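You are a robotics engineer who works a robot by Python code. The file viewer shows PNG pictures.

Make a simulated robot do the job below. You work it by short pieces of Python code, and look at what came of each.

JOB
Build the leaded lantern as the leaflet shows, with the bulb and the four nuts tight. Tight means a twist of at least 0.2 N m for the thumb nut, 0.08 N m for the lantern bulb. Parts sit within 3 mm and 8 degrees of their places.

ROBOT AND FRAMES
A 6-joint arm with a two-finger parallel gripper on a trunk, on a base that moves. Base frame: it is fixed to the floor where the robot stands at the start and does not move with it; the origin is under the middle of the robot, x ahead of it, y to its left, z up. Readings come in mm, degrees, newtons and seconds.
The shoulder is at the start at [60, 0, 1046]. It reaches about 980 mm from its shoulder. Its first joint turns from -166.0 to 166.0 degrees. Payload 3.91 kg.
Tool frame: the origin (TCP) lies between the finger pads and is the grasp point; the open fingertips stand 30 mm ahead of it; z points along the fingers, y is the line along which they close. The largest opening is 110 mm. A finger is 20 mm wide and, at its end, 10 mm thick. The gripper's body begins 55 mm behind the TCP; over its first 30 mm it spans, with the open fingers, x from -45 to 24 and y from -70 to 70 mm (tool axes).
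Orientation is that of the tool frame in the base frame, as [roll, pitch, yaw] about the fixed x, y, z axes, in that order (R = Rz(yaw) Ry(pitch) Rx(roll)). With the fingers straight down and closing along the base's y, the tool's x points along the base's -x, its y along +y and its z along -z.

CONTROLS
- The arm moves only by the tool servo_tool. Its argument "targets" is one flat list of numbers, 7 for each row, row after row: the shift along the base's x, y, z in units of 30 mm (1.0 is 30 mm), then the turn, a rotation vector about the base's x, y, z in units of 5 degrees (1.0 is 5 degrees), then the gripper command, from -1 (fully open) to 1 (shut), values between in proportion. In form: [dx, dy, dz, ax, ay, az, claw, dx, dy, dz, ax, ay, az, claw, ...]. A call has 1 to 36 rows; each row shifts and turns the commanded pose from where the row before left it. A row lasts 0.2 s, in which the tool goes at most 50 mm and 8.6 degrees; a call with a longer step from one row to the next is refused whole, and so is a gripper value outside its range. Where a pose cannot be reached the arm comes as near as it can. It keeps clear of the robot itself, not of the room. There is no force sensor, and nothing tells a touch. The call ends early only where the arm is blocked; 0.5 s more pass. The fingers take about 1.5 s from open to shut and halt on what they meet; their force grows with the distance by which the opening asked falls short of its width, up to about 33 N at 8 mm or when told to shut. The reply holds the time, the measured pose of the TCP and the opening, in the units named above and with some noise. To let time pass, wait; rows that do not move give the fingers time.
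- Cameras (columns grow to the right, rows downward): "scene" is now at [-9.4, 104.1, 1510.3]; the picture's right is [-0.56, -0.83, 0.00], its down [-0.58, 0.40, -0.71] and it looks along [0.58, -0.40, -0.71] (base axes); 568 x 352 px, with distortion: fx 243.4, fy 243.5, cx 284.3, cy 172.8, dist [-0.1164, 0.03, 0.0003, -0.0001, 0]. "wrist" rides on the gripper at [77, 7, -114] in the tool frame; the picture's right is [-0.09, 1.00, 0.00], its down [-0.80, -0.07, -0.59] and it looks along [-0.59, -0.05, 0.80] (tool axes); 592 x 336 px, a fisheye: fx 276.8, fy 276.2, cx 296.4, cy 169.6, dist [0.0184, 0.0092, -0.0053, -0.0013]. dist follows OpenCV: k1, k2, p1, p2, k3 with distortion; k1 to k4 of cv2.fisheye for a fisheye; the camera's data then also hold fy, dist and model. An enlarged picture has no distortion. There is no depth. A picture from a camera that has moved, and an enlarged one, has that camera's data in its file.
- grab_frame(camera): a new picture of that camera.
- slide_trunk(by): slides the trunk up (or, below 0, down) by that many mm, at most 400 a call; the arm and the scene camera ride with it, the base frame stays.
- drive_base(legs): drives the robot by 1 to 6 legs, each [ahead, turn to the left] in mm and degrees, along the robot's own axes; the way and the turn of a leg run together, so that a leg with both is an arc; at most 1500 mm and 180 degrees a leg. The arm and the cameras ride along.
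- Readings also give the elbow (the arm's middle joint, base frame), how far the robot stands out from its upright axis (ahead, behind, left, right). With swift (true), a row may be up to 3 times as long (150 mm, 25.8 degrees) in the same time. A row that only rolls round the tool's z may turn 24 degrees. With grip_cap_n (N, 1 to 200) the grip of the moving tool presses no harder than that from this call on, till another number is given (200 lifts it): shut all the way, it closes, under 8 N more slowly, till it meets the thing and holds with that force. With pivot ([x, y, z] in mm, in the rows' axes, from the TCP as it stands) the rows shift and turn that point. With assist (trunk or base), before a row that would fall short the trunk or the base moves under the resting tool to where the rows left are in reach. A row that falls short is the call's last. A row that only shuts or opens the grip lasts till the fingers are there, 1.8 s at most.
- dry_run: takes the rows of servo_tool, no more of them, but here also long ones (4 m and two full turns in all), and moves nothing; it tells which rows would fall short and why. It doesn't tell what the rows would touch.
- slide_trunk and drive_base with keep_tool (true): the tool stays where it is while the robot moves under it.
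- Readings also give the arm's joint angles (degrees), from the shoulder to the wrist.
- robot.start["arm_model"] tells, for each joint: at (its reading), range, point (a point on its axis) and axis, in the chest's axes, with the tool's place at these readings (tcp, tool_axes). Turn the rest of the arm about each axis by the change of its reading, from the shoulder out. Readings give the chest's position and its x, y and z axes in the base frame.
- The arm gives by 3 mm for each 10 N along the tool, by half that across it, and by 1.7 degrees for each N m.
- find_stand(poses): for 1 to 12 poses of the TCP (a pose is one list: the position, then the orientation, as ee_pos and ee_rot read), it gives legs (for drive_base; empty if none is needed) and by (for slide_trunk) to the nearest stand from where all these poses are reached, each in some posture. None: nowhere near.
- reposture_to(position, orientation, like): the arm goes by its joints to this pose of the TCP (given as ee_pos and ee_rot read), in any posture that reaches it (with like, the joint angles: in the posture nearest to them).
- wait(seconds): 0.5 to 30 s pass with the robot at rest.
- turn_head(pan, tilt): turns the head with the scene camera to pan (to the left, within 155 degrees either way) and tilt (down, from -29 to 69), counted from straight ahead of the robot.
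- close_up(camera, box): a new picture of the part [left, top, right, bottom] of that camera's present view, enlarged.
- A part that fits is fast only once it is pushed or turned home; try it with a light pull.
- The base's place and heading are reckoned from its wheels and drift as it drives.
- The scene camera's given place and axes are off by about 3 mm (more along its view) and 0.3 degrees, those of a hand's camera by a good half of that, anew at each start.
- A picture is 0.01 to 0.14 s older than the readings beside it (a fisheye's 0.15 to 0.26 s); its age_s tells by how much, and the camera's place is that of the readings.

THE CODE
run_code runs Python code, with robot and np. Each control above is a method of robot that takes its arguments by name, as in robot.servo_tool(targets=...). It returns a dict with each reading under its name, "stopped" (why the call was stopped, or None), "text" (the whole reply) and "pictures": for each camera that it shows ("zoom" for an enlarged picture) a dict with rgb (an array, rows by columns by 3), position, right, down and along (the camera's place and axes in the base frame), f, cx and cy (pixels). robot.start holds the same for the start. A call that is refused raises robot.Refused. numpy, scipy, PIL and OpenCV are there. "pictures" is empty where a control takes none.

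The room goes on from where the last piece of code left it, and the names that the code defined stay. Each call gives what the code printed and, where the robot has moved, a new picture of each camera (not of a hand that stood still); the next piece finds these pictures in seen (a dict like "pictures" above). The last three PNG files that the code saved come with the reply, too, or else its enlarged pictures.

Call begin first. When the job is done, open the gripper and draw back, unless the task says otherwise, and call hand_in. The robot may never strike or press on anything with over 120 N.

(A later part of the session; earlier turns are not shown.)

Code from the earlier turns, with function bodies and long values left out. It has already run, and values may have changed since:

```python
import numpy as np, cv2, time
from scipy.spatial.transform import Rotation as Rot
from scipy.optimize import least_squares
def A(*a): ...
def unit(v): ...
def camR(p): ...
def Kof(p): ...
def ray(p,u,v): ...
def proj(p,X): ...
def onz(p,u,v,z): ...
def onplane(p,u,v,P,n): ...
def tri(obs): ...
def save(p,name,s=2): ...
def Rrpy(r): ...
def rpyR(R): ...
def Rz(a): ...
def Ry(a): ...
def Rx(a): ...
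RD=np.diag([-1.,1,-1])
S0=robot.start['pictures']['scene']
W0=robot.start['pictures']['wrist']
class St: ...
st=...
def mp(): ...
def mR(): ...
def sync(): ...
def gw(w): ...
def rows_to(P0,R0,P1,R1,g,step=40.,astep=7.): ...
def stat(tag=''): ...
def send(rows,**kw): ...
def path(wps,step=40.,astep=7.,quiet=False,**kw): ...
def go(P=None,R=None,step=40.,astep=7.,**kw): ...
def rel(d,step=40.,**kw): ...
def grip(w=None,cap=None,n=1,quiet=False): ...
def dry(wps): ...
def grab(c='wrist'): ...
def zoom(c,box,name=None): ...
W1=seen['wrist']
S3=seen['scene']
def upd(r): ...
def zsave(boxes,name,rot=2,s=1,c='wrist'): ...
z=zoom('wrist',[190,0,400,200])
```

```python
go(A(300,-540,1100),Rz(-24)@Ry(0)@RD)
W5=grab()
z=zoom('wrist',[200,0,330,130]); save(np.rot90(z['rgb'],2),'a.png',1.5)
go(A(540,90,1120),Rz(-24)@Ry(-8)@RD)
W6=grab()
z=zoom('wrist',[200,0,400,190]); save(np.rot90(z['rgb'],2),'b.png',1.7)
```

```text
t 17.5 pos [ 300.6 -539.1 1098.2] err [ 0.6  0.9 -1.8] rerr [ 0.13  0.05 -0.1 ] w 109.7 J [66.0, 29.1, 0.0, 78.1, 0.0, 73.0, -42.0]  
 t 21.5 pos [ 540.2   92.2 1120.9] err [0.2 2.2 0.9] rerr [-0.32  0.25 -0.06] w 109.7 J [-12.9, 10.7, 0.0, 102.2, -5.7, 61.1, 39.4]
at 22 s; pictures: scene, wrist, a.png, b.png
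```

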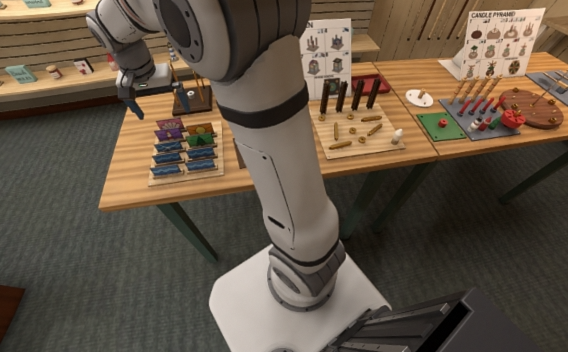

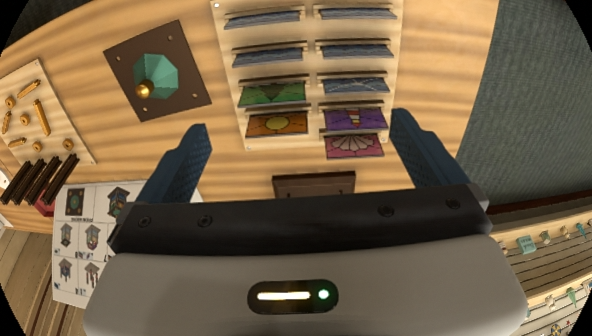

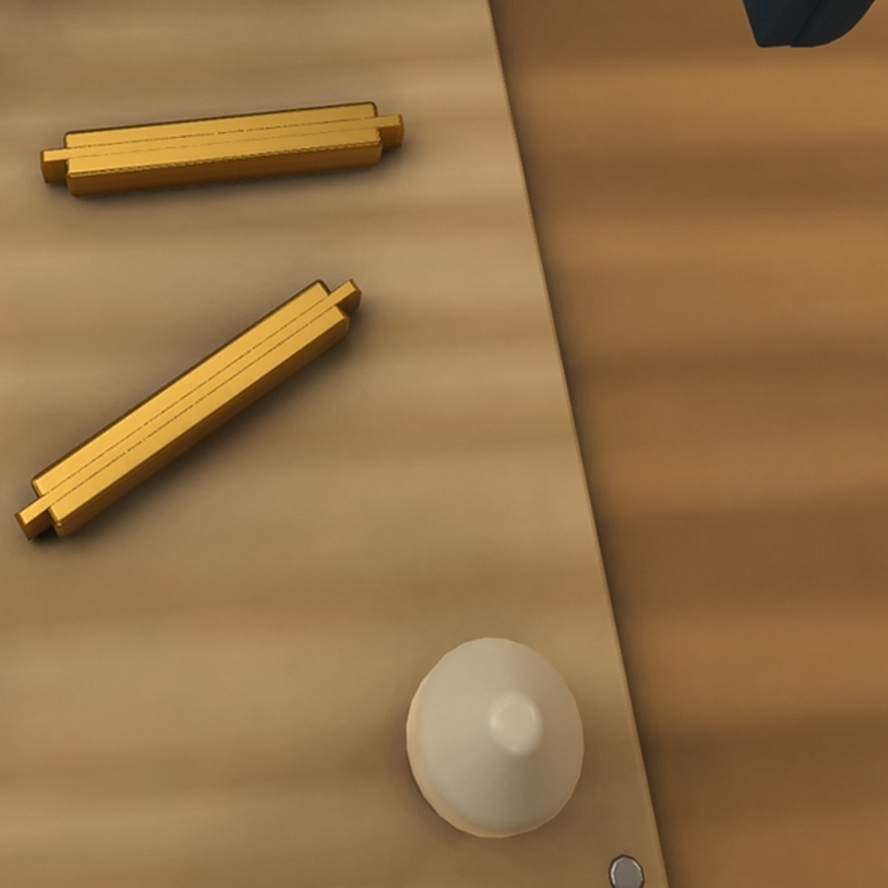

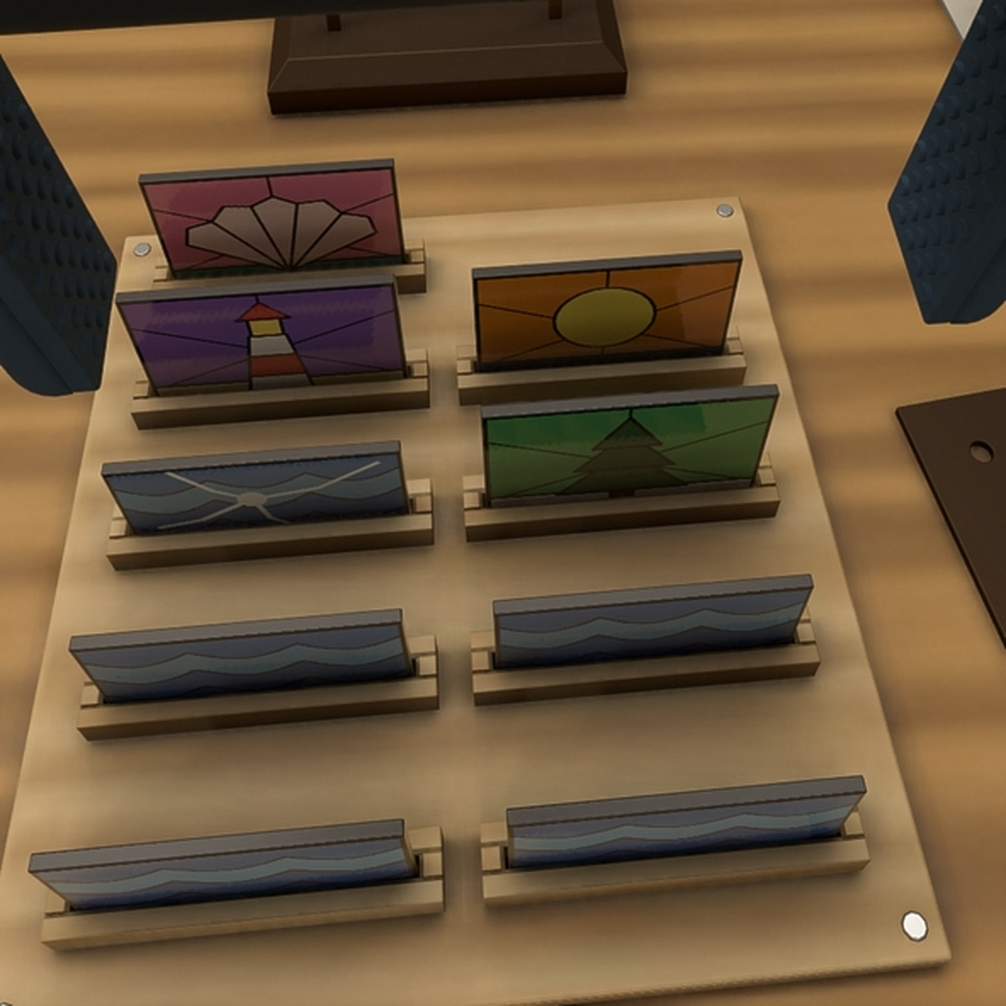

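```python
print(onz(S3,192,100,875))
go(A(760,0,1130),Rz(-24)@Ry(-8)@RD)
W7=grab()
z=zoom('wrist',[210,0,390,180]); save(np.rot90(z['rgb'],2),'b.png',1.7)
```

```text
[855.55 -40.63 875.  ]
 t 23.2 pos [ 759.3    0.6 1130.9] err [-0.7  0.6  0.9] rerr [-0.06  0.35 -0.03] w 109.7 J [-1.1, 43.5, 0.0, 48.7, -3.5, 80.9, 25.5]
at 23 s; pictures: scene, wrist, b.png
```

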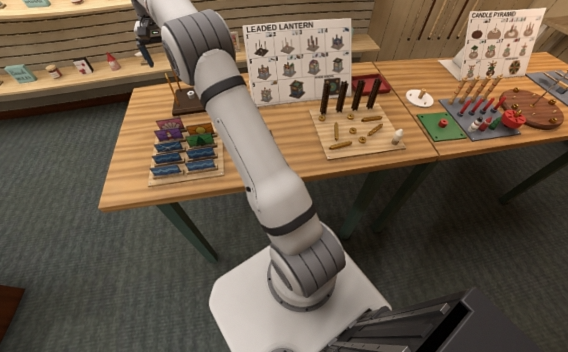

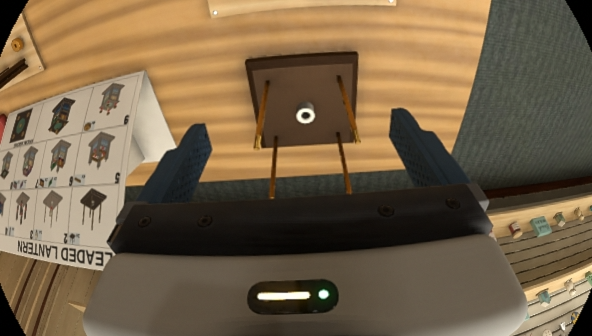

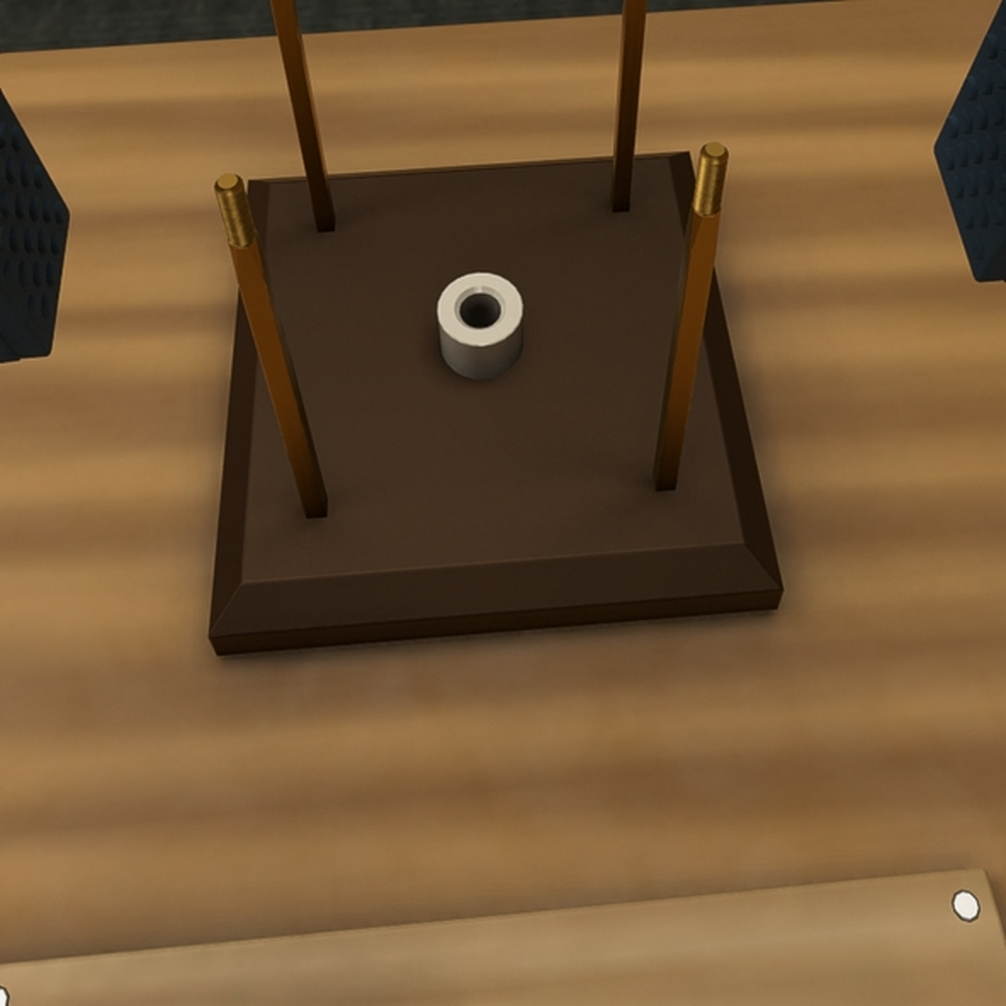

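```python
S4=seen['scene']
e1=onz(S4,99,208,850); e2=onz(S4,437,157,850); print(e1,e2,np.degrees(np.arctan2(*(e1-e2)[[1,0]]))-90)
print('leg',onz(S4,215,261,0),onz(S4,165,205,800), 'leg2', onz(S4,378,228,0),onz(S4,395,170,800))
print('platform',tri([(S0,213,335),(W0,248,30)]))
for z in (300,600,750,800,850): print(z,[onz(S4,u,v,z) for u,v in [(209,300),(215,282),(270,248),(345,252),(388,305)]])
print(tri([(W7,305,114),(S3,190.5,93.5)]))
print(robot.find_stand(poses=[[880,-10,1130,180,0,156],[200,-620,900,180,0,156],[450,-600,1050,180,0,156],[560,200,900,180,0,156]])['text'])
r=upd(robot.turn_head(pan=-20,tilt=69)); save(grab('scene'),'a.png',2)
```

```text
[577.64 401.61 850.  ] [  99.29 -638.66  850.  ] -24.694240603846154
leg [547.81 229.94   0.  ] [502.84 223.99 800.  ] leg2 [ 124.14 -746.69    0.  ] [ 164.96 -507.08  800.  ]
platform (array([175.54, 196.19, 799.82]), array([21.69, 21.69]))
300 [array([290.19, 310.09, 300.  ]), array([345.85, 250.69, 300.  ]), array([337.52, -52.51, 300.  ]), array([ 105.08, -345.08,  300.  ]), array([-195.62, -339.35,  300.  ])]
600 [array([213.12, 259.66, 600.  ]), array([254.83, 215.15, 600.  ]), array([248.59, -12.05, 600.  ]), array([  74.4 , -231.29,  600.  ]), array([-150.92, -226.99,  600.  ])]
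750 [array([174.58, 234.45, 750.  ]), array([209.32, 197.38, 750.  ]), array([204.12,   8.18, 750.  ]), array([  59.07, -174.4 ,  750.  ]), array([-128.57, -170.82,  750.  ])]
800 [array([161.74, 226.05, 800.  ]), array([194.15, 191.46, 800.  ]), array([189.3 ,  14.92, 800.  ]), array([  53.95, -155.43,  800.  ]), array([-121.13, -152.09,  800.  ])]
850 [array([148.89, 217.64, 850.  ]), array([178.98, 185.54, 850.  ]), array([174.47,  21.66, 850.  ]), array([  48.84, -136.47,  850.  ]), array([-113.68, -133.37,  850.  ])]
(array([877.59, -47.8 , 891.1 ]), array([0.23, 0.23]))
legs: [[0.0, -18.4], [237.2, 0.0], [0.0, 18.4]]
by: 100.0
at 24 s; pictures: scene, wrist, a.png
```

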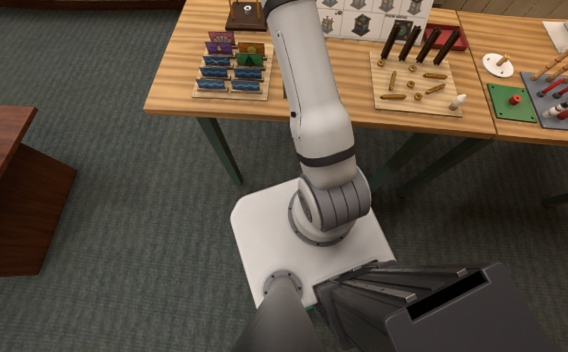

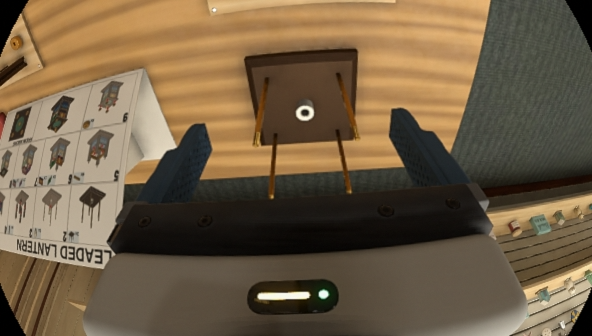

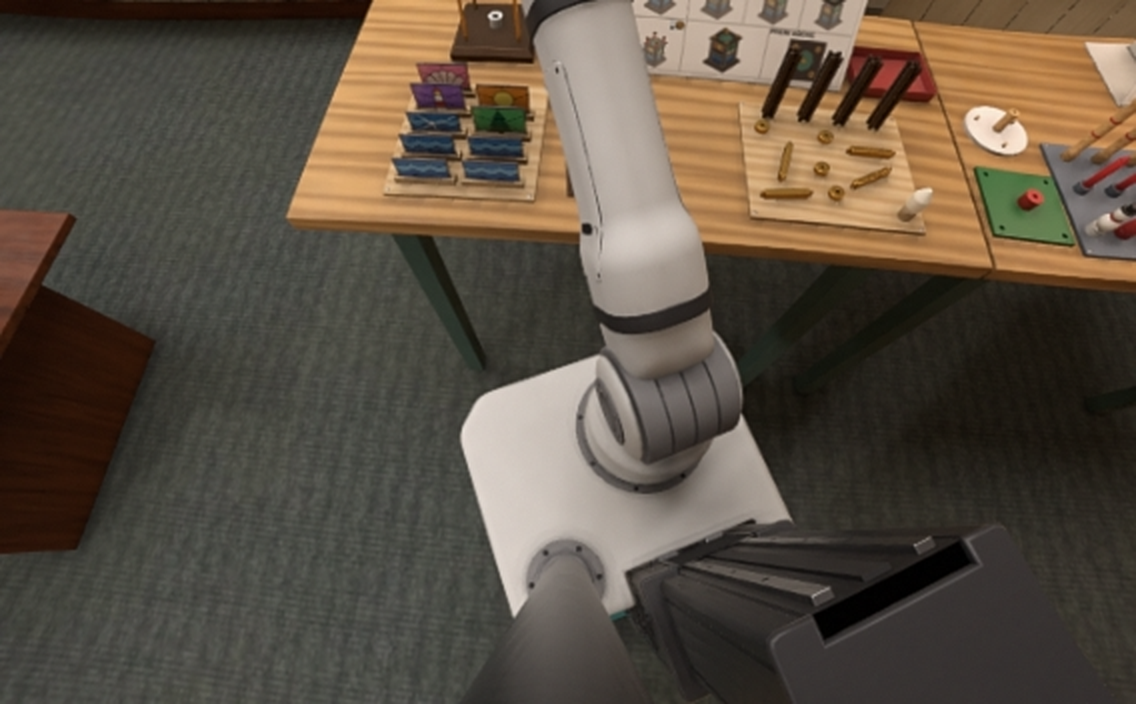

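```python
go(A(380,0,1250),RD)
r=upd(robot.slide_trunk(by=100)); print(r['text'])
r=upd(robot.drive_base(legs=[[0,65.3],[130,0],[0,-90],[90,0]])); print(r['text']); sync()
r=upd(robot.turn_head(pan=10,tilt=65))
```

```text
t 26.8 pos [ 378.9    0.2 1248.6] err [-1.1  0.2 -1.4] rerr [ 0.1 -0.1  0.2] w 109.7 J [-0.1, -13.1, 0.0, 107.4, 0.1, 85.6, -0.1]  
time: 28.5
ee_pos: [380.2, 1.6, 1348.8]
ee_rot: [179.8, -0.2, -179.8]
gripper_width: 109.7
joint angles: [-0.2, -12.9, 0.0, 107.4, 0.1, 85.6, 0.0]
elbow: [7.1, 1.8, 1545.2]
trunk travel left (down, up): [-571.0, 39.0]
robot x, y, heading: [-0.6, -3.6, -0.1]
stands out: [424.0, 260.0, 263.0, 263.0]
chest position: [0.5, 0.6, 1146.8]
chest axes: [[1.0, 0.0002, 0.0], [-0.0002, 1.0, -0.0001], [0.0, 0.0001, 1.0]]
head pan, tilt: [-20.0, 68.7]
time: 38.1
ee_pos: [491.4, -67.8, 1348.4]
ee_rot: [179.8, -0.2, 156.9]
gripper_width: 109.7
joint angles: [-0.1, -12.9, 0.0, 107.2, 0.2, 85.9, -0.1]
elbow: [151.1, 75.6, 1543.9]
trunk travel left (down, up): [-571.0, 39.0]
robot x, y, heading: [140.2, 80.1, -23.3]
stands out: [424.0, 260.0, 263.0, 263.0]
chest position: [142.3, 79.3, 1146.0]
chest axes: [[0.9188, -0.3948, -0.0002], [0.3948, 0.9188, -0.0001], [0.0002, 0.0, 1.0]]
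head pan, tilt: [-20.0, 68.7]
at 39 s; pictures: scene, wrist
```

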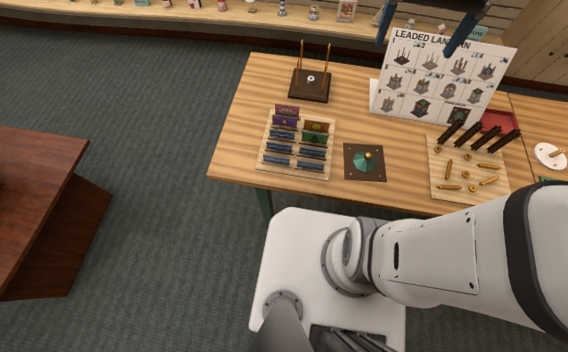

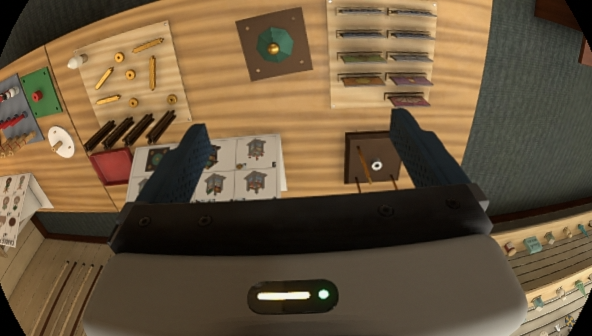

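```python
W8=seen['wrist']; S5=seen['scene']
print('socket',onz(W8,376.5,166,891),onz(S5,311,78,891))
print('bulb',onz(W8,82,58,860),'post far right',onz(W8,112,122,860),'post left',onz(W8,171,113,860))
print('edge',onz(S5,207,176,850),onz(S5,440,217,850))
for z in (900,950,1000): print('plat',onz(S5,290,208,z),onz(S5,350,217,z))
R0=Rz(-24)@RD
for P in [A(945,-20,1150),A(945,-20,1200),A(190,-620,920),A(420,-620,1100)]:
    dry([(P,R0)])
```

```text
socket [880.22 -39.38 891.  ] [883.69 -37.77 891.  ]
bulb [ 237.73 -558.4   860.  ] post far right [ 427.5  -612.57  860.  ] post left [ 507.2  -434.88  860.  ]
edge [573.02 409.99 850.  ] [ 256.97 -297.03  850.  ]
plat [388.09 170.28 900.  ] [320.98   7.66 900.  ]
plat [373.63 174.94 950.  ] [311.42  24.2  950.  ]
plat [ 359.16  179.6  1000.  ] [ 301.86   40.73 1000.  ]
would fall short: row 2 (row 2: the arm is stretched; short by 7.0 mm and 0.0 degrees; no clear posture reaches the last pose from here; it does with the base 100.0 mm ahead and 0.0 to the left; it does with the tool turned by [11.0, -28.0, 0.0] degrees about the base axes; with assist the robot looks for a place from which the rows are in reach)
would fall short: row 2 (row 2: the arm is stretched; short by 25.0 mm and 0.0 degrees; no clear posture reaches the last pose from here; it does with the base 100.0 mm ahead and 0.0 to the left; it does with the tool turned by [11.0, -28.0, 0.0] degrees about the base axes; with assist the robot looks for a place from which the rows are in reach)
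every row is in reach
every row is in reach
at 39 s; pictures: scene, wrist
```

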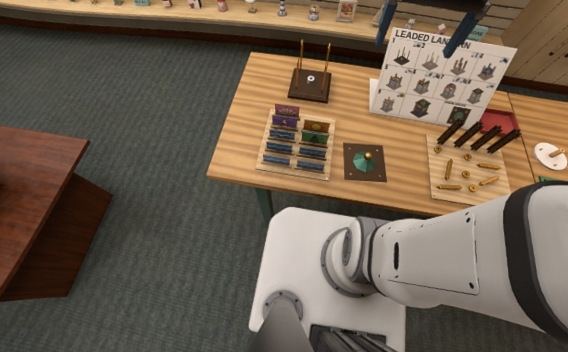

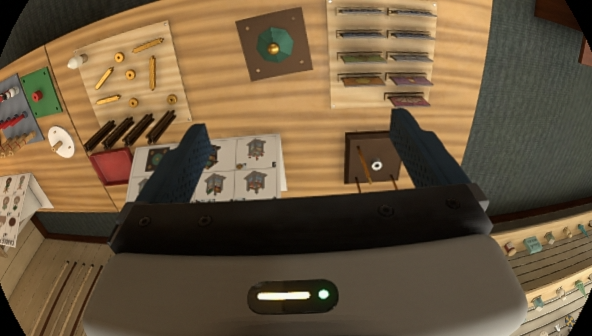

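```python
r=upd(robot.slide_trunk(by=35)); sync()
go(A(560,-20,1150),Rz(-24+160)@Ry(-30)@RD,astep=8)
save(grab(),'a.png',2)
```

```text
t 44.9 pos [ 561.5  -20.1 1149.2] err [ 1.5 -0.1 -0.8] rerr [0.13 0.01 0.15] w 109.7 J [-4.5, 18.4, 0.0, 113.7, 12.9, 75.9, -161.1]
at 45 s; pictures: scene, wrist, a.png
```

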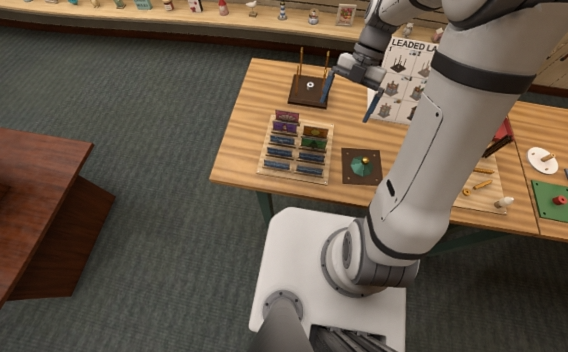

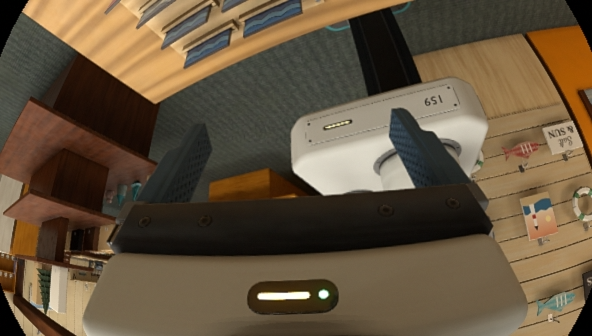

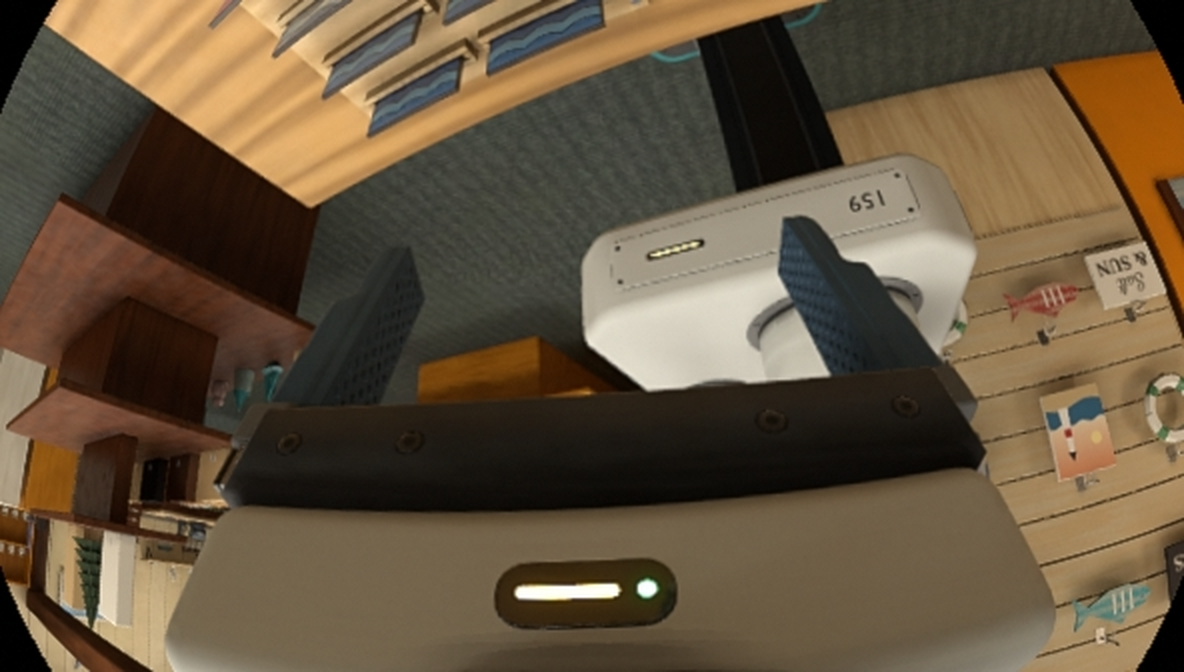

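```python
W9=seen['wrist']; S6=seen['scene']
print(tri([(S6,288,208),(W9,309,147)]))
n=A(.9188,-.3948,0); C=A(142.3,79.3,0)
for d in (160,170,180):
    print(d,[onplane(W9,u,v,C+d*n,n) for u,v in [(308,147),(303,116),(455,78),(462,112)]])
print(onz(W9,152,103,850), onz(S6,210,180,850))
```

```text
(array([363.97, 174.14, 999.3 ]), array([9.67, 9.67]))
160 [array([355.85, 170.98, 995.72]), array([357.93, 175.84, 931.7 ]), array([251.91, -70.91, 934.22]), array([256.22, -60.87, 998.53])]
170 [array([ 363.51,  163.5 , 1001.42]), array([365.55, 168.23, 939.09]), array([262.33, -71.99, 941.54]), array([ 266.53,  -62.22, 1004.15])]
180 [array([ 371.18,  156.01, 1007.11]), array([373.16, 160.61, 946.48]), array([272.75, -73.07, 948.87]), array([ 276.83,  -63.56, 1009.78])]
[578.58 413.15 850.  ] [572.84 408.98 850.  ]
at 45 s; pictures: none, as the robot has not moved
```

```python
go(A(560,-20,1200),Rz(-24)@RD,astep=8)
r=upd(robot.drive_base(legs=[[55,0]])); print(r['text']); sync()
W10=grab()
for P,y in [(A(945,-20,1150),0),(A(945,-20,1200),0),(A(230,-560,900),0),(A(420,-620,1000),0),(A(490,60,900),90),(A(490,60,900),-90),(A(490,60,1050),90),(A(450,-110,900),0)]:
    print(P,y); dry([(P,Rz(-24+y)@RD)])
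```

```text
t 49.5 pos [ 561.1  -21.1 1200. ] err [ 1.1 -1.1  0. ] rerr [-0.42  0.3  -0.3 ] w 109.7 J [-11.5, 0.8, 0.0, 122.7, -0.4, 56.6, 12.8]  
time: 50.8
ee_pos: [612.8, -44.0, 1200.4]
ee_rot: [-179.7, -0.2, 155.7]
gripper_width: 109.7
joint angles: [-11.4, 0.8, 0.0, 122.8, -0.3, 56.6, 12.4]
elbow: [292.6, 25.7, 1580.1]
trunk travel left (down, up): [-604.0, 6.0]
robot x, y, heading: [194.6, 55.3, -23.4]
stands out: [477.0, 260.0, 263.0, 263.0]
chest position: [193.3, 58.0, 1179.1]
chest axes: [[0.9185, -0.3954, -0.0007], [0.3954, 0.9185, 0.0], [0.0007, -0.0003, 1.0]]
head pan, tilt: [10.0, 64.9]
[ 945.  -20. 1150.] 0
every row is in reach
[ 945.  -20. 1200.] 0
every row is in reach
[ 230. -560.  900.] 0
every row is in reach
[ 420. -620. 1000.] 0
every row is in reach
[490.  60. 900.] 90
would fall short: row 2 (row 2: joint 3 at its end (1 is at the shoulder); short by 133.0 mm and 35.0 degrees; the last pose is in reach with the trunk moved by -250.0 mm; with assist the robot looks for a place from which the rows are in reach)
[490.  60. 900.] -90
would fall short: row 2 (row 2: joint 3 at its end (1 is at the shoulder); short by 133.0 mm and 35.0 degrees; the last pose is in reach with the trunk moved by -250.0 mm; with assist the robot looks for a place from which the rows are in reach)
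[ 490.   60. 1050.] 90
would fall short: row 2 (row 2: joint 3 at its end (1 is at the shoulder); short by 55.0 mm and 22.0 degrees; the last pose is in reach with the trunk moved by -100.0 mm; with assist the robot looks for a place from which the rows are in reach)
[ 450. -110.  900.] 0
would fall short: row 2 (row 2: joint 3 at its end (1 is at the shoulder); short by 138.0 mm and 0.0 degrees; the last pose is in reach with the trunk moved by -250.0 mm; with assist the robot looks for a place from which the rows are in reach)
at 51 s; pictures: scene, wrist
```

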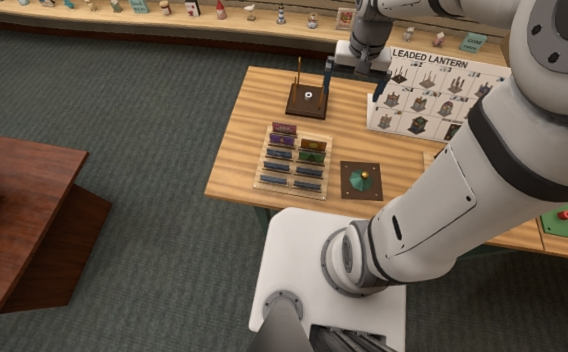

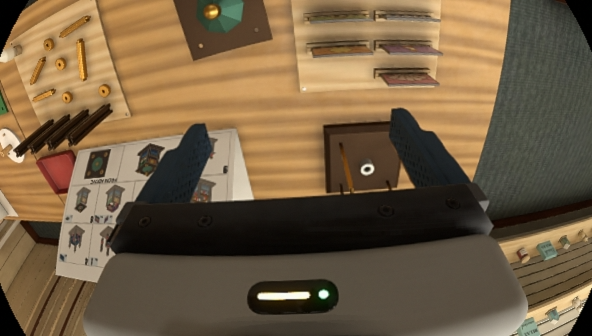

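```python
go(A(850,-35,1120),Rz(-24)@RD)
import time
for i in range(6):
    t0=time.time(); r=upd(robot.wait(seconds=0.5)); p=grab(); t1=time.time()
    print(r['ee_pos'],r['ee_rot'],p['position'],np.round(p['along'],4).tolist(),np.round(p['right'],4).tolist(), round(t1-t0,2))
z=zoom('wrist',[250,50,350,150],'a.png'); print({k:v for k,v in z.items() if k!='rgb'})
```

```text
t 52.7 pos [ 851.   -32.5 1120.8] err [1.  2.5 0.8] rerr [-0.09  0.04  0.1 ] w 109.7 J [-17.0, 36.4, 0.0, 83.8, -0.2, 59.9, 17.6]  
[851.5, -32.9, 1120.4] [-180.0, 0.0, 156.1] [ 783.     4.  1235.5] [0.5197, -0.2891, -0.8039] [0.4829, 0.8757, -0.0027] 1.69
[851.4, -32.9, 1120.5] [-180.0, 0.0, 156.1] [ 782.8    4.1 1235.7] [0.5198, -0.2892, -0.8038] [0.4829, 0.8756, -0.0027] 1.57
[851.4, -32.9, 1120.5] [-180.0, 0.0, 156.1] [ 782.8    4.1 1235.7] [0.5198, -0.2891, -0.8038] [0.4829, 0.8757, -0.0027] 1.5
[851.4, -32.9, 1120.5] [-180.0, 0.0, 156.1] [ 782.8    4.1 1235.7] [0.5198, -0.2892, -0.8038] [0.4829, 0.8757, -0.0027] 1.52
[851.4, -32.9, 1120.5] [-180.0, 0.0, 156.1] [ 782.8    4.1 1235.7] [0.5198, -0.2892, -0.8038] [0.4829, 0.8757, -0.0027] 1.4
[851.4, -32.9, 1120.5] [-180.0, 0.0, 156.1] [ 782.8    4.1 1235.7] [0.5198, -0.2892, -0.8038] [0.4829, 0.8757, -0.0027] 1.5
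{'position': array([ 782.8,    4.1, 1235.7]), 'right': array([ 0.48,  0.88, -0.  ]), 'down': array([ 0.7 , -0.39,  0.59]), 'along': array([ 0.52, -0.29, -0.8 ]), 'f': 1498.8, 'cx': 274.5, 'cy': 698.3, 'age_s': 0.175, 'ee_pos': array([ 851.4,  -32.9, 1120.5]), 'ee_R': array([[-0.91,  0.41, -0.  ],
       [ 0.41,  0.91, -0.  ],
       [ 0.  , -0.  , -1.  ]])}
at 56 s; pictures: scene, wrist, a.png
```

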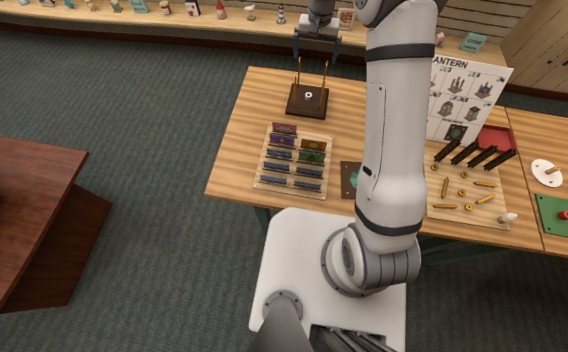

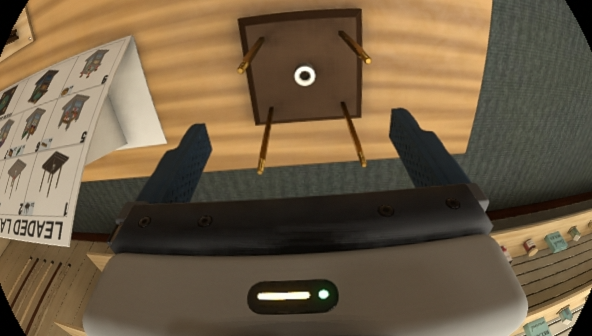

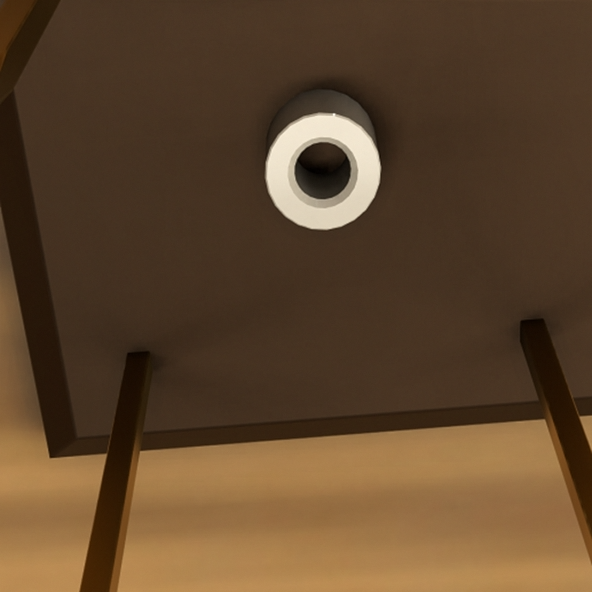

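```python
lib3=r'''
from scipy.ndimage import map_coordinates, gaussian_filter
def settle(s=0.5): return upd(robot.wait(seconds=s))
def raw_wrist_model():
    p=dict(st.pics['wrist']); return p
def look(X,half=50,c='wrist',fresh=True):
    if fresh or c not in st.pics: grab(c)
    p=st.pics[c]; u,v=proj(p,X); H,W=p['rgb'].shape[:2]
    u=np.clip(u,half,W-half); v=np.clip(v,half,H-half)
    return zoom(c,[u-half,v-half,u+half,v+half])
def samp(p,X,gray=False):
    uv=np.atleast_2d(proj(p,X.reshape(-1,3))); im=np.asarray(p['rgb'],float)
    o=np.stack([map_coordinates(im[...,k],[uv[:,1],uv[:,0]],order=1,cval=0) for k in range(3)],-1).reshape(X.shape[:-1]+(3,))
    return o.mean(-1) if gray else o
def ringfit(p,C,r0,r1,sign=-1,n=72,ang=None):
    # horizontal circle edge between r0 and r1 about C; sign -1: bright inside
    C=np.array(C,float)
    for it in range(3):
        th=np.linspace(0,2*np.pi,n,endpoint=False) if ang is None else np.radians(ang); rr=np.arange(r0,r1,0.04)
        X=C+np.stack([np.outer(np.cos(th),rr),np.outer(np.sin(th),rr),0*np.outer(th,rr)],-1)
        g=gaussian_filter(samp(p,X,True),(0,3)); d=sign*np.gradient(g,axis=1); k=d.argmax(1)
        pts=X[np.arange(len(th)),k,:2]
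        s=least_squares(lambda q:np.hypot(*(pts-q[:2]).T)-q[2],[C[0],C[1],(r0+r1)/2],loss='soft_l1',f_scale=0.15)
        C[:2]=s.x[:2]
    return C,s.x[2],np.median(np.abs(s.fun))
'''
exec(lib3); open('/workdir/lib3.py','w').write(lib3)
SOCK=onz(z,323,171,891); print(SOCK, ringfit(z,SOCK,8,16))
CAMT=A(77,7,-114)
def pose_look(X,R,dist,ang=20,side=0):
    # tool pose such that X is seen at 'ang' deg from tool z (towards -x) at distance dist from camera
    d=unit(A(-np.sin(np.radians(ang)),np.sin(np.radians(side)),np.cos(np.radians(ang))))
    return X-R@(CAMT+d*dist)
cal=[]
views=[(0,0,330,15,0),(0,-15,350,25,10),(0,15,340,12,-10),(45,0,330,20,0),(90,0,340,25,8),(140,0,330,15,-8),(90,-15,420,12,0),(0,0,450,25,0),(-45,0,340,25,-8),(-90,0,330,15,8),(-140,0,340,20,0),(-90,15,400,25,0)]
for yaw,pit,dist,ang,side in views:
    R=Rz(-24+yaw)@Ry(pit)@RD; P=pose_look(SOCK,R,dist,ang,side); print(yaw,P,end=' '); 
    rows=rows_to(st.P,st.R,P,R,st.g,300,60)
    print(robot.dry_run(targets=[float(x) for row in rows for x in row])['text'][:80])
```

```text
[880.61 -38.36 891.  ] (array([880.76, -38.58, 891.  ]), np.float64(13.08535136045033), np.float64(0.03535406389170159))
0 [ 870.08  -41.34 1095.76] every row is in reach
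0 [ 745.82  -51.56 1064.98] every row is in reach
0 [ 958.43  -17.   1095.48] every row is in reach
45 [ 849.64  -57.75 1087.1 ] every row is in reach
90 [ 903.26 -119.95 1082.2 ] every row is in reach
140 [ 849.35  -62.06 1092.71] every row is in reach
90 [ 851.71 -120.5  1175.04] every row is in reach
0 [ 774.37    1.27 1184.84] every row is in reach
-45 [ 894.42   36.9  1082.2 ] every row is in reach
-90 [ 835.75  -10.08 1092.71] every row is in reach
-140 [ 916.45  -20.81 1096.5 ] every row is in reach
-90 [ 884.22  -13.05 1154.88] every row is in reach
at 56 s; pictures: scene, wrist
```

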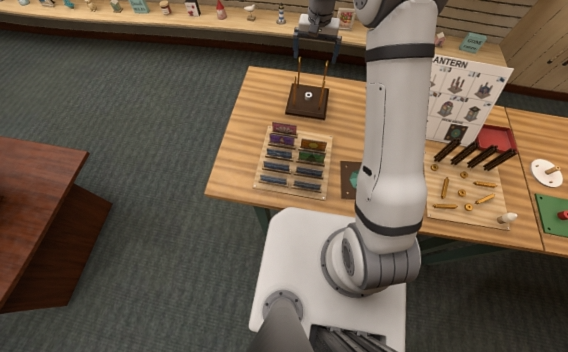

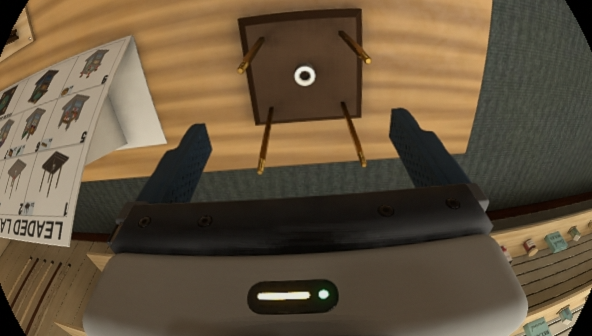

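```python
Wc=st.pics['wrist']
for (b,t) in [((261,38),(241,70)),((341,33),(368,61)),((270,108),(260.5,171)),((344,103),(364,164))]:
    B=onz(Wc,*b,872); d=ray(Wc,*t); s=np.dot((B-Wc['position'])[:2],d[:2])/np.dot(d[:2],d[:2]); print(B,Wc['position']+s*d)
```

```text
[811.96 -64.97 872.  ] [ 813.88  -64.09 1020.96]
[855.03  28.12 872.  ] [ 855.06   28.03 1021.41]
[ 903.97 -106.87  872.  ] [ 906.1  -104.45 1021.36]
[947.28 -10.58 872.  ] [ 947.08  -12.5  1021.16]
at 56 s; pictures: none, as the robot has not moved
```

```python
cal=[]
SOCK=A(880.76,-38.58,891)
for yaw,pit,dist,ang,side in views:
    R=Rz(-24+yaw)@Ry(pit)@RD; P=pose_look(SOCK,R,dist,ang,side)
    while P[2]<1085: dist+=5; P=pose_look(SOCK,R,dist,ang,side)
    go(P,R,astep=8,quiet=True); settle(0.7)
    z=look(SOCK,50); w=st.pics['wrist']
    C,rad,e=ringfit(z,SOCK,8,17); C,rad,e=ringfit(z,C,11.5,15)
    cal.append((z,w,C))
    Rt=mR(); print(yaw,pit,dist,C,round(rad,2),round(e,3),'cam in tool',Rt.T@(z['position']-mp()), 'err',mp()-st.P)
```

```text
0 0 330 [880.31 -38.19 891.  ] 13.05 0.031 cam in tool [  77.79    7.2  -113.9 ] err [-0.13  0.85  0.84]
0 -15 380 [883.1  -38.75 891.  ] 13.12 0.023 cam in tool [  77.92    5.07 -116.22] err [-1.12  1.54 -1.52]
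0 15 340 [878.62 -37.63 891.  ] 13.04 0.021 cam in tool [  79.03    6.29 -114.76] err [ 0.82 -0.48 -0.58]
45 0 330 [880.55 -36.29 891.  ] 13.09 0.028 cam in tool [  76.93    8.32 -115.  ] err [0.32 0.27 0.1 ]
90 0 345 [878.27 -35.88 891.  ] 13.08 0.022 cam in tool [  75.74    8.95 -114.6 ] err [-1.48 -1.65  0.61]
140 0 330 [879.28 -39.37 891.  ] 13.07 0.036 cam in tool [  77.85    6.53 -113.96] err [-0.7   0.58  1.09]
90 -15 420 [878.05 -36.16 891.  ] 13.05 0.035 cam in tool [  77.02    7.85 -116.14] err [-1.75  1.32 -0.04]
0 0 450 [881.88 -41.16 891.  ] 13.06 0.039 cam in tool [  76.12    6.16 -113.63] err [-1.32 -0.26  1.56]
-45 0 345 [879.27 -39.88 891.  ] 13.05 0.032 cam in tool [  76.32    5.53 -114.61] err [-0.36  2.71  0.51]
-90 0 330 [880.34 -40.55 891.  ] 13.06 0.037 cam in tool [  75.6     6.05 -115.16] err [ 0.    1.79 -0.01]
-140 0 340 [878.86 -40.62 891.  ] 13.04 0.022 cam in tool [  76.24    7.47 -115.52] err [-0.9   1.72 -2.2 ]
-90 15 400 [879.88 -39.42 891.  ] 13.05 0.03 cam in tool [  76.64    6.19 -116.94] err [ 0.33  0.97 -1.68]
at 85 s; pictures: scene, wrist, 155_zoom.png, 159_zoom.png, 163_zoom.png
```

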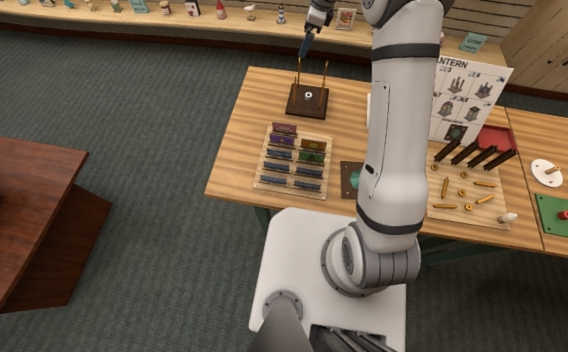

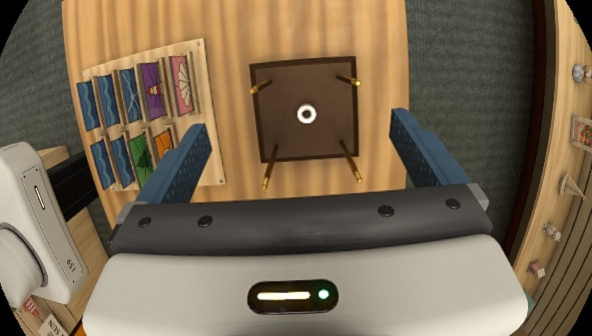

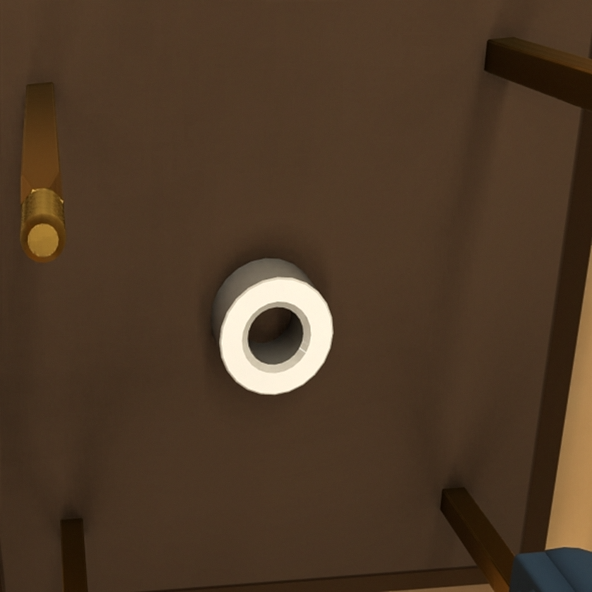

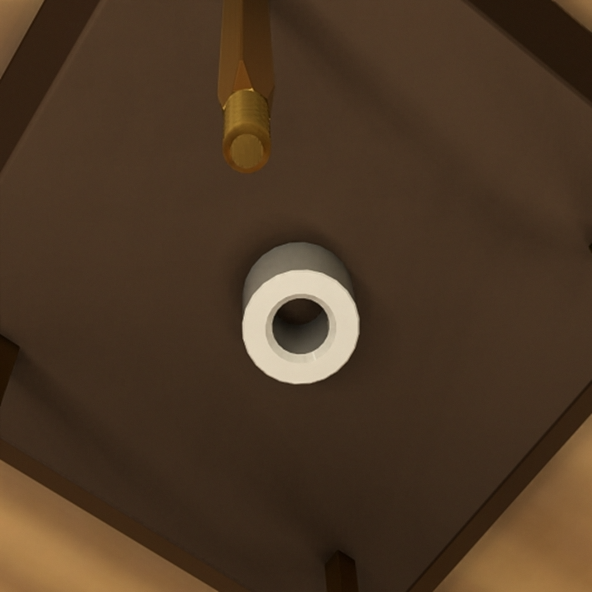

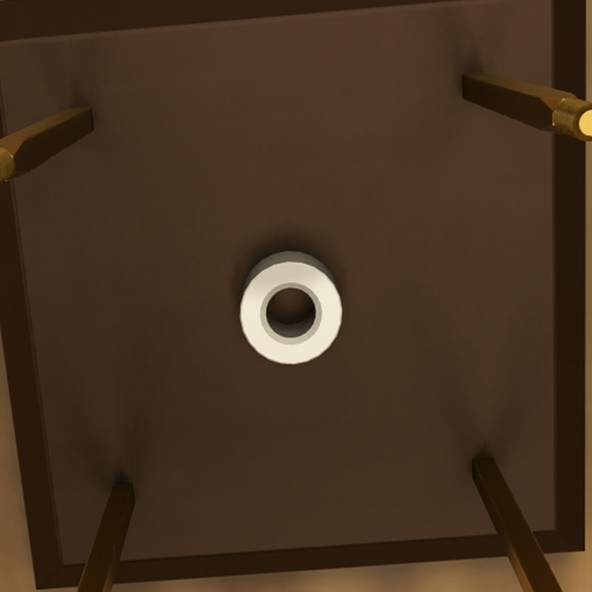

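```python
obs=[(z,proj(z,C),rad) for (z,w,C),rad in zip(cal,[13.05,13.12,13.04,13.09,13.08,13.07,13.05,13.06,13.05,13.06,13.04,13.05])]
def corr(p,q):
    o=dict(p); Rc=camR(p); o['position']=p['position']+Rc@q[:3]; Rn=Rc@Rot.from_rotvec(q[3:6],degrees=True).as_matrix()
    o['right'],o['down'],o['along']=Rn.T; return o
def res(x):
    o=[]
    for z,uv,rad in obs:
        p=corr(z,x[3:9]); o+=list((proj(p,x[:3])-uv)*np.linalg.norm(x[:3]-p['position'])/z['f'])
    return np.r_[o,x[3:6]/2*0.05,x[6:9]/0.2*0.05]
s=least_squares(res,np.r_[SOCK,np.zeros(6)]); print(s.x, np.round(s.fun[:24],2), s.fun[:24].std())
for z,w,C in cal:
    Rt=z['ee_R']; print(Rot.from_matrix(Rt.T@camR(z)).as_euler('xyz',degrees=True))
```

```text
[879.31 -38.82 894.21  -2.95   1.97   2.98   0.42   0.51  -0.57] [ 0.56 -0.2   0.06  0.63 -0.03 -0.24 -0.8  -1.03 -0.58  0.05  0.66  0.44 -1.01  0.06  1.04 -0.81  0.3   0.1   0.66 -0.11 -0.48  0.25 -0.38  0.87] 0.5767890351871369
[-36.52  -0.13  95.02]
[-36.39   0.26  95.06]
[-36.47  -0.03  95.02]
[-36.57  -0.07  95.  ]
[-36.45  -0.15  94.99]
[-36.43  -0.15  94.96]
[-36.45   0.03  95.05]
[-36.72  -0.11  94.99]
[-36.35   0.05  94.99]
[-36.58  -0.04  95.08]
[-36.38   0.01  95.07]
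[-36.49   0.01  95.12]
at 85 s; pictures: none, as the robot has not moved
```

```python
cmd=[]
for yaw,pit,dist,ang,side in views:
    R=Rz(-24+yaw)@Ry(pit)@RD; P=pose_look(SOCK,R,dist,ang,side)
    while P[2]<1085: dist+=5; P=pose_look(SOCK,R,dist,ang,side)
    cmd.append((P,R))
RCT=Rot.from_matrix([z['ee_R'].T@camR(z) for z,w,C in cal]).mean().as_matrix()
PCT=np.mean([z['ee_R'].T@(z['position']-z['ee_pos']) for z,w,C in cal],0); print(PCT)
def withpose(p,P,R,pct=None,rct=None):
    pct=PCT if pct is None else pct; rct=RCT if rct is None else rct
    o=dict(p); o['position']=P+R@pct; o['right'],o['down'],o['along']=(R@rct).T; return o
def toolfromcam(p):
    R=camR(p)@RCT.T; return p['position']-R@PCT,R
for name in ['cam','ee','cmd']:
    ob=[]
    for (z,uv,rad),(P,R) in zip(obs,cmd):
        ob.append((z if name=='cam' else withpose(z,z['ee_pos'],z['ee_R']) if name=='ee' else withpose(z,P,R),uv))
    def res(x):
        o=[]
        for z,uv in ob:
            p=corr(z,x[3:9]); o+=list((proj(p,x[:3])-uv)*np.linalg.norm(x[:3]-p['position'])/z['f'])
        return np.r_[o,x[3:6]/2*0.5,x[6:9]/0.2*0.5]
    s=least_squares(res,np.r_[SOCK,np.zeros(6)]); print(name,s.x, np.round(s.fun[:24],2), s.fun[:24].std())
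for (z,uv,rad),(P,R) in zip(obs,cmd):
    Pc,Rc=toolfromcam(z); print(Pc-P, z['ee_pos']-P, Rot.from_matrix(Rc@R.T).as_rotvec(degrees=True),Rot.from_matrix(z['ee_R']@R.T).as_rotvec(degrees=True))
```

```text
[  76.93    6.8  -115.04]
cam [879.27 -38.89 895.36  -1.75   1.2    1.41   0.17   0.24  -0.37] [ 0.24 -0.02  0.19  0.52 -0.4  -0.08 -0.96 -0.93 -0.49 -0.18  0.56  0.8  -1.02  0.03  1.48 -1.25  0.44  0.41  0.44 -0.09 -0.45  0.39 -0.06  0.46] 0.6281683854119945
ee [879.98 -38.71 894.48  -1.58   0.15  -1.39  -0.09   0.14  -0.09] [ 0.2  -0.21  0.28 -0.89 -0.47 -0.96  0.18  0.14 -0.03  0.1  -1.03 -0.43 -0.46  0.02  0.95  0.4   1.05 -0.14 -0.78  1.67  0.23 -0.32 -0.06  0.66] 0.6390204466785737
cmd [879.98 -39.75 897.31  -1.68   0.58  -2.53  -0.11   0.23  -0.36] [ 0.23  0.77  0.33 -0.75 -1.25  0.06 -0.58  1.15  1.28 -0.94 -0.26 -0.06  0.84  0.32 -0.59  0.36  0.41 -0.68 -0.16 -0.03 -1.01 -0.62  0.72  0.41] 0.6826105236470187
[-0.77  1.35 -0.24] [-0.13  0.85  0.84] [-0.11  0.02  0.11] [-0.   0.   0.1]
[-2.84  1.01 -0.79] [-1.12  1.54 -1.52] [ 0.17 -0.11  0.22] [-0.13 -0.05  0.17]
[-1.32 -0.08 -0.31] [ 0.82 -0.48 -0.58] [0.13 0.06 0.18] [0.13 0.05 0.17]
[-0.04  1.68  0.17] [0.32 0.27 0.1 ] [-0.02 -0.09  0.02] [-0. -0. -0.]
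[-2.83  0.16  0.13] [-1.48 -1.65  0.61] [0.08 0.06 0.04] [0.17 0.14 0.  ]
[ 0.14 -0.18 -0.05] [-0.7   0.58  1.09] [-0.1  -0.18  0.17] [-0.09 -0.04  0.1 ]
[-2.98  1.4   0.94] [-1.75  1.32 -0.04] [-0.17 -0.07  0.05] [-0.17 -0.14  0.05]
[-0.47 -1.49  0.48] [-1.32 -0.26  1.56] [-0.11  0.01  0.24] [0.08 0.18 0.2 ]
[-1.2   1.98 -0.09] [-0.36  2.71  0.51] [0.11 0.05 0.04] [-0.04  0.09 -0.  ]
[-1.41  0.75  0.22] [ 0.    1.79 -0.01] [ 0.25 -0.2   0.34] [ 0.33 -0.25  0.4 ]
[-1.17  0.91 -1.86] [-0.9   1.72 -2.2 ] [ 0.17 -0.37  0.06] [ 0.18 -0.26  0.1 ]
[-0.59  0.52  0.1 ] [ 0.33  0.97 -1.68] [-0.05 -0.09  0.28] [-0.04 -0.09  0.37]
at 85 s; pictures: none, as the robot has not moved
```

```python
LY=-24.6
L0=A(879.8,-38.8,0)
def Lw(x,y,z): return L0+Rz(LY)@A(x,y,0)+A(0,0,z)
tips=[Lw(-51,-51,1023),Lw(-51,51,1023),Lw(51,-51,1023),Lw(51,51,1023)]
go(Lw(-10,0,1085),Rz(-24)@RD,astep=8); settle(0.7)
grab()
zs=[look(t,25,fresh=False) for t in tips]
def ortho(p,C,half,res=0.1,yaw=0):
    g=np.arange(-half,half+1e-6,res); ex=Rz(yaw)@A(1,0,0); ey=Rz(yaw)@A(0,1,0)
    # picture: up = ex, left = ey
    X=np.asarray(C,float)+(-g)[:,None,None]*ex+(-g)[None,:,None]*ey
    return samp(p,X)
save(np.hstack([ortho(z,t,10,0.07,LY) for z,t in zip(zs,tips)]),'a.png',1)
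```

```text
t 87.5 pos [ 870.   -33.4 1084.1] err [-0.71  1.24 -0.9 ] rerr [-0.14  0.17  0.4 ] w 109.7 J [-17.2, 41.3, 0.0, 80.9, -0.2, 57.9, 17.5]
at 88 s; pictures: scene, wrist, a.png
```

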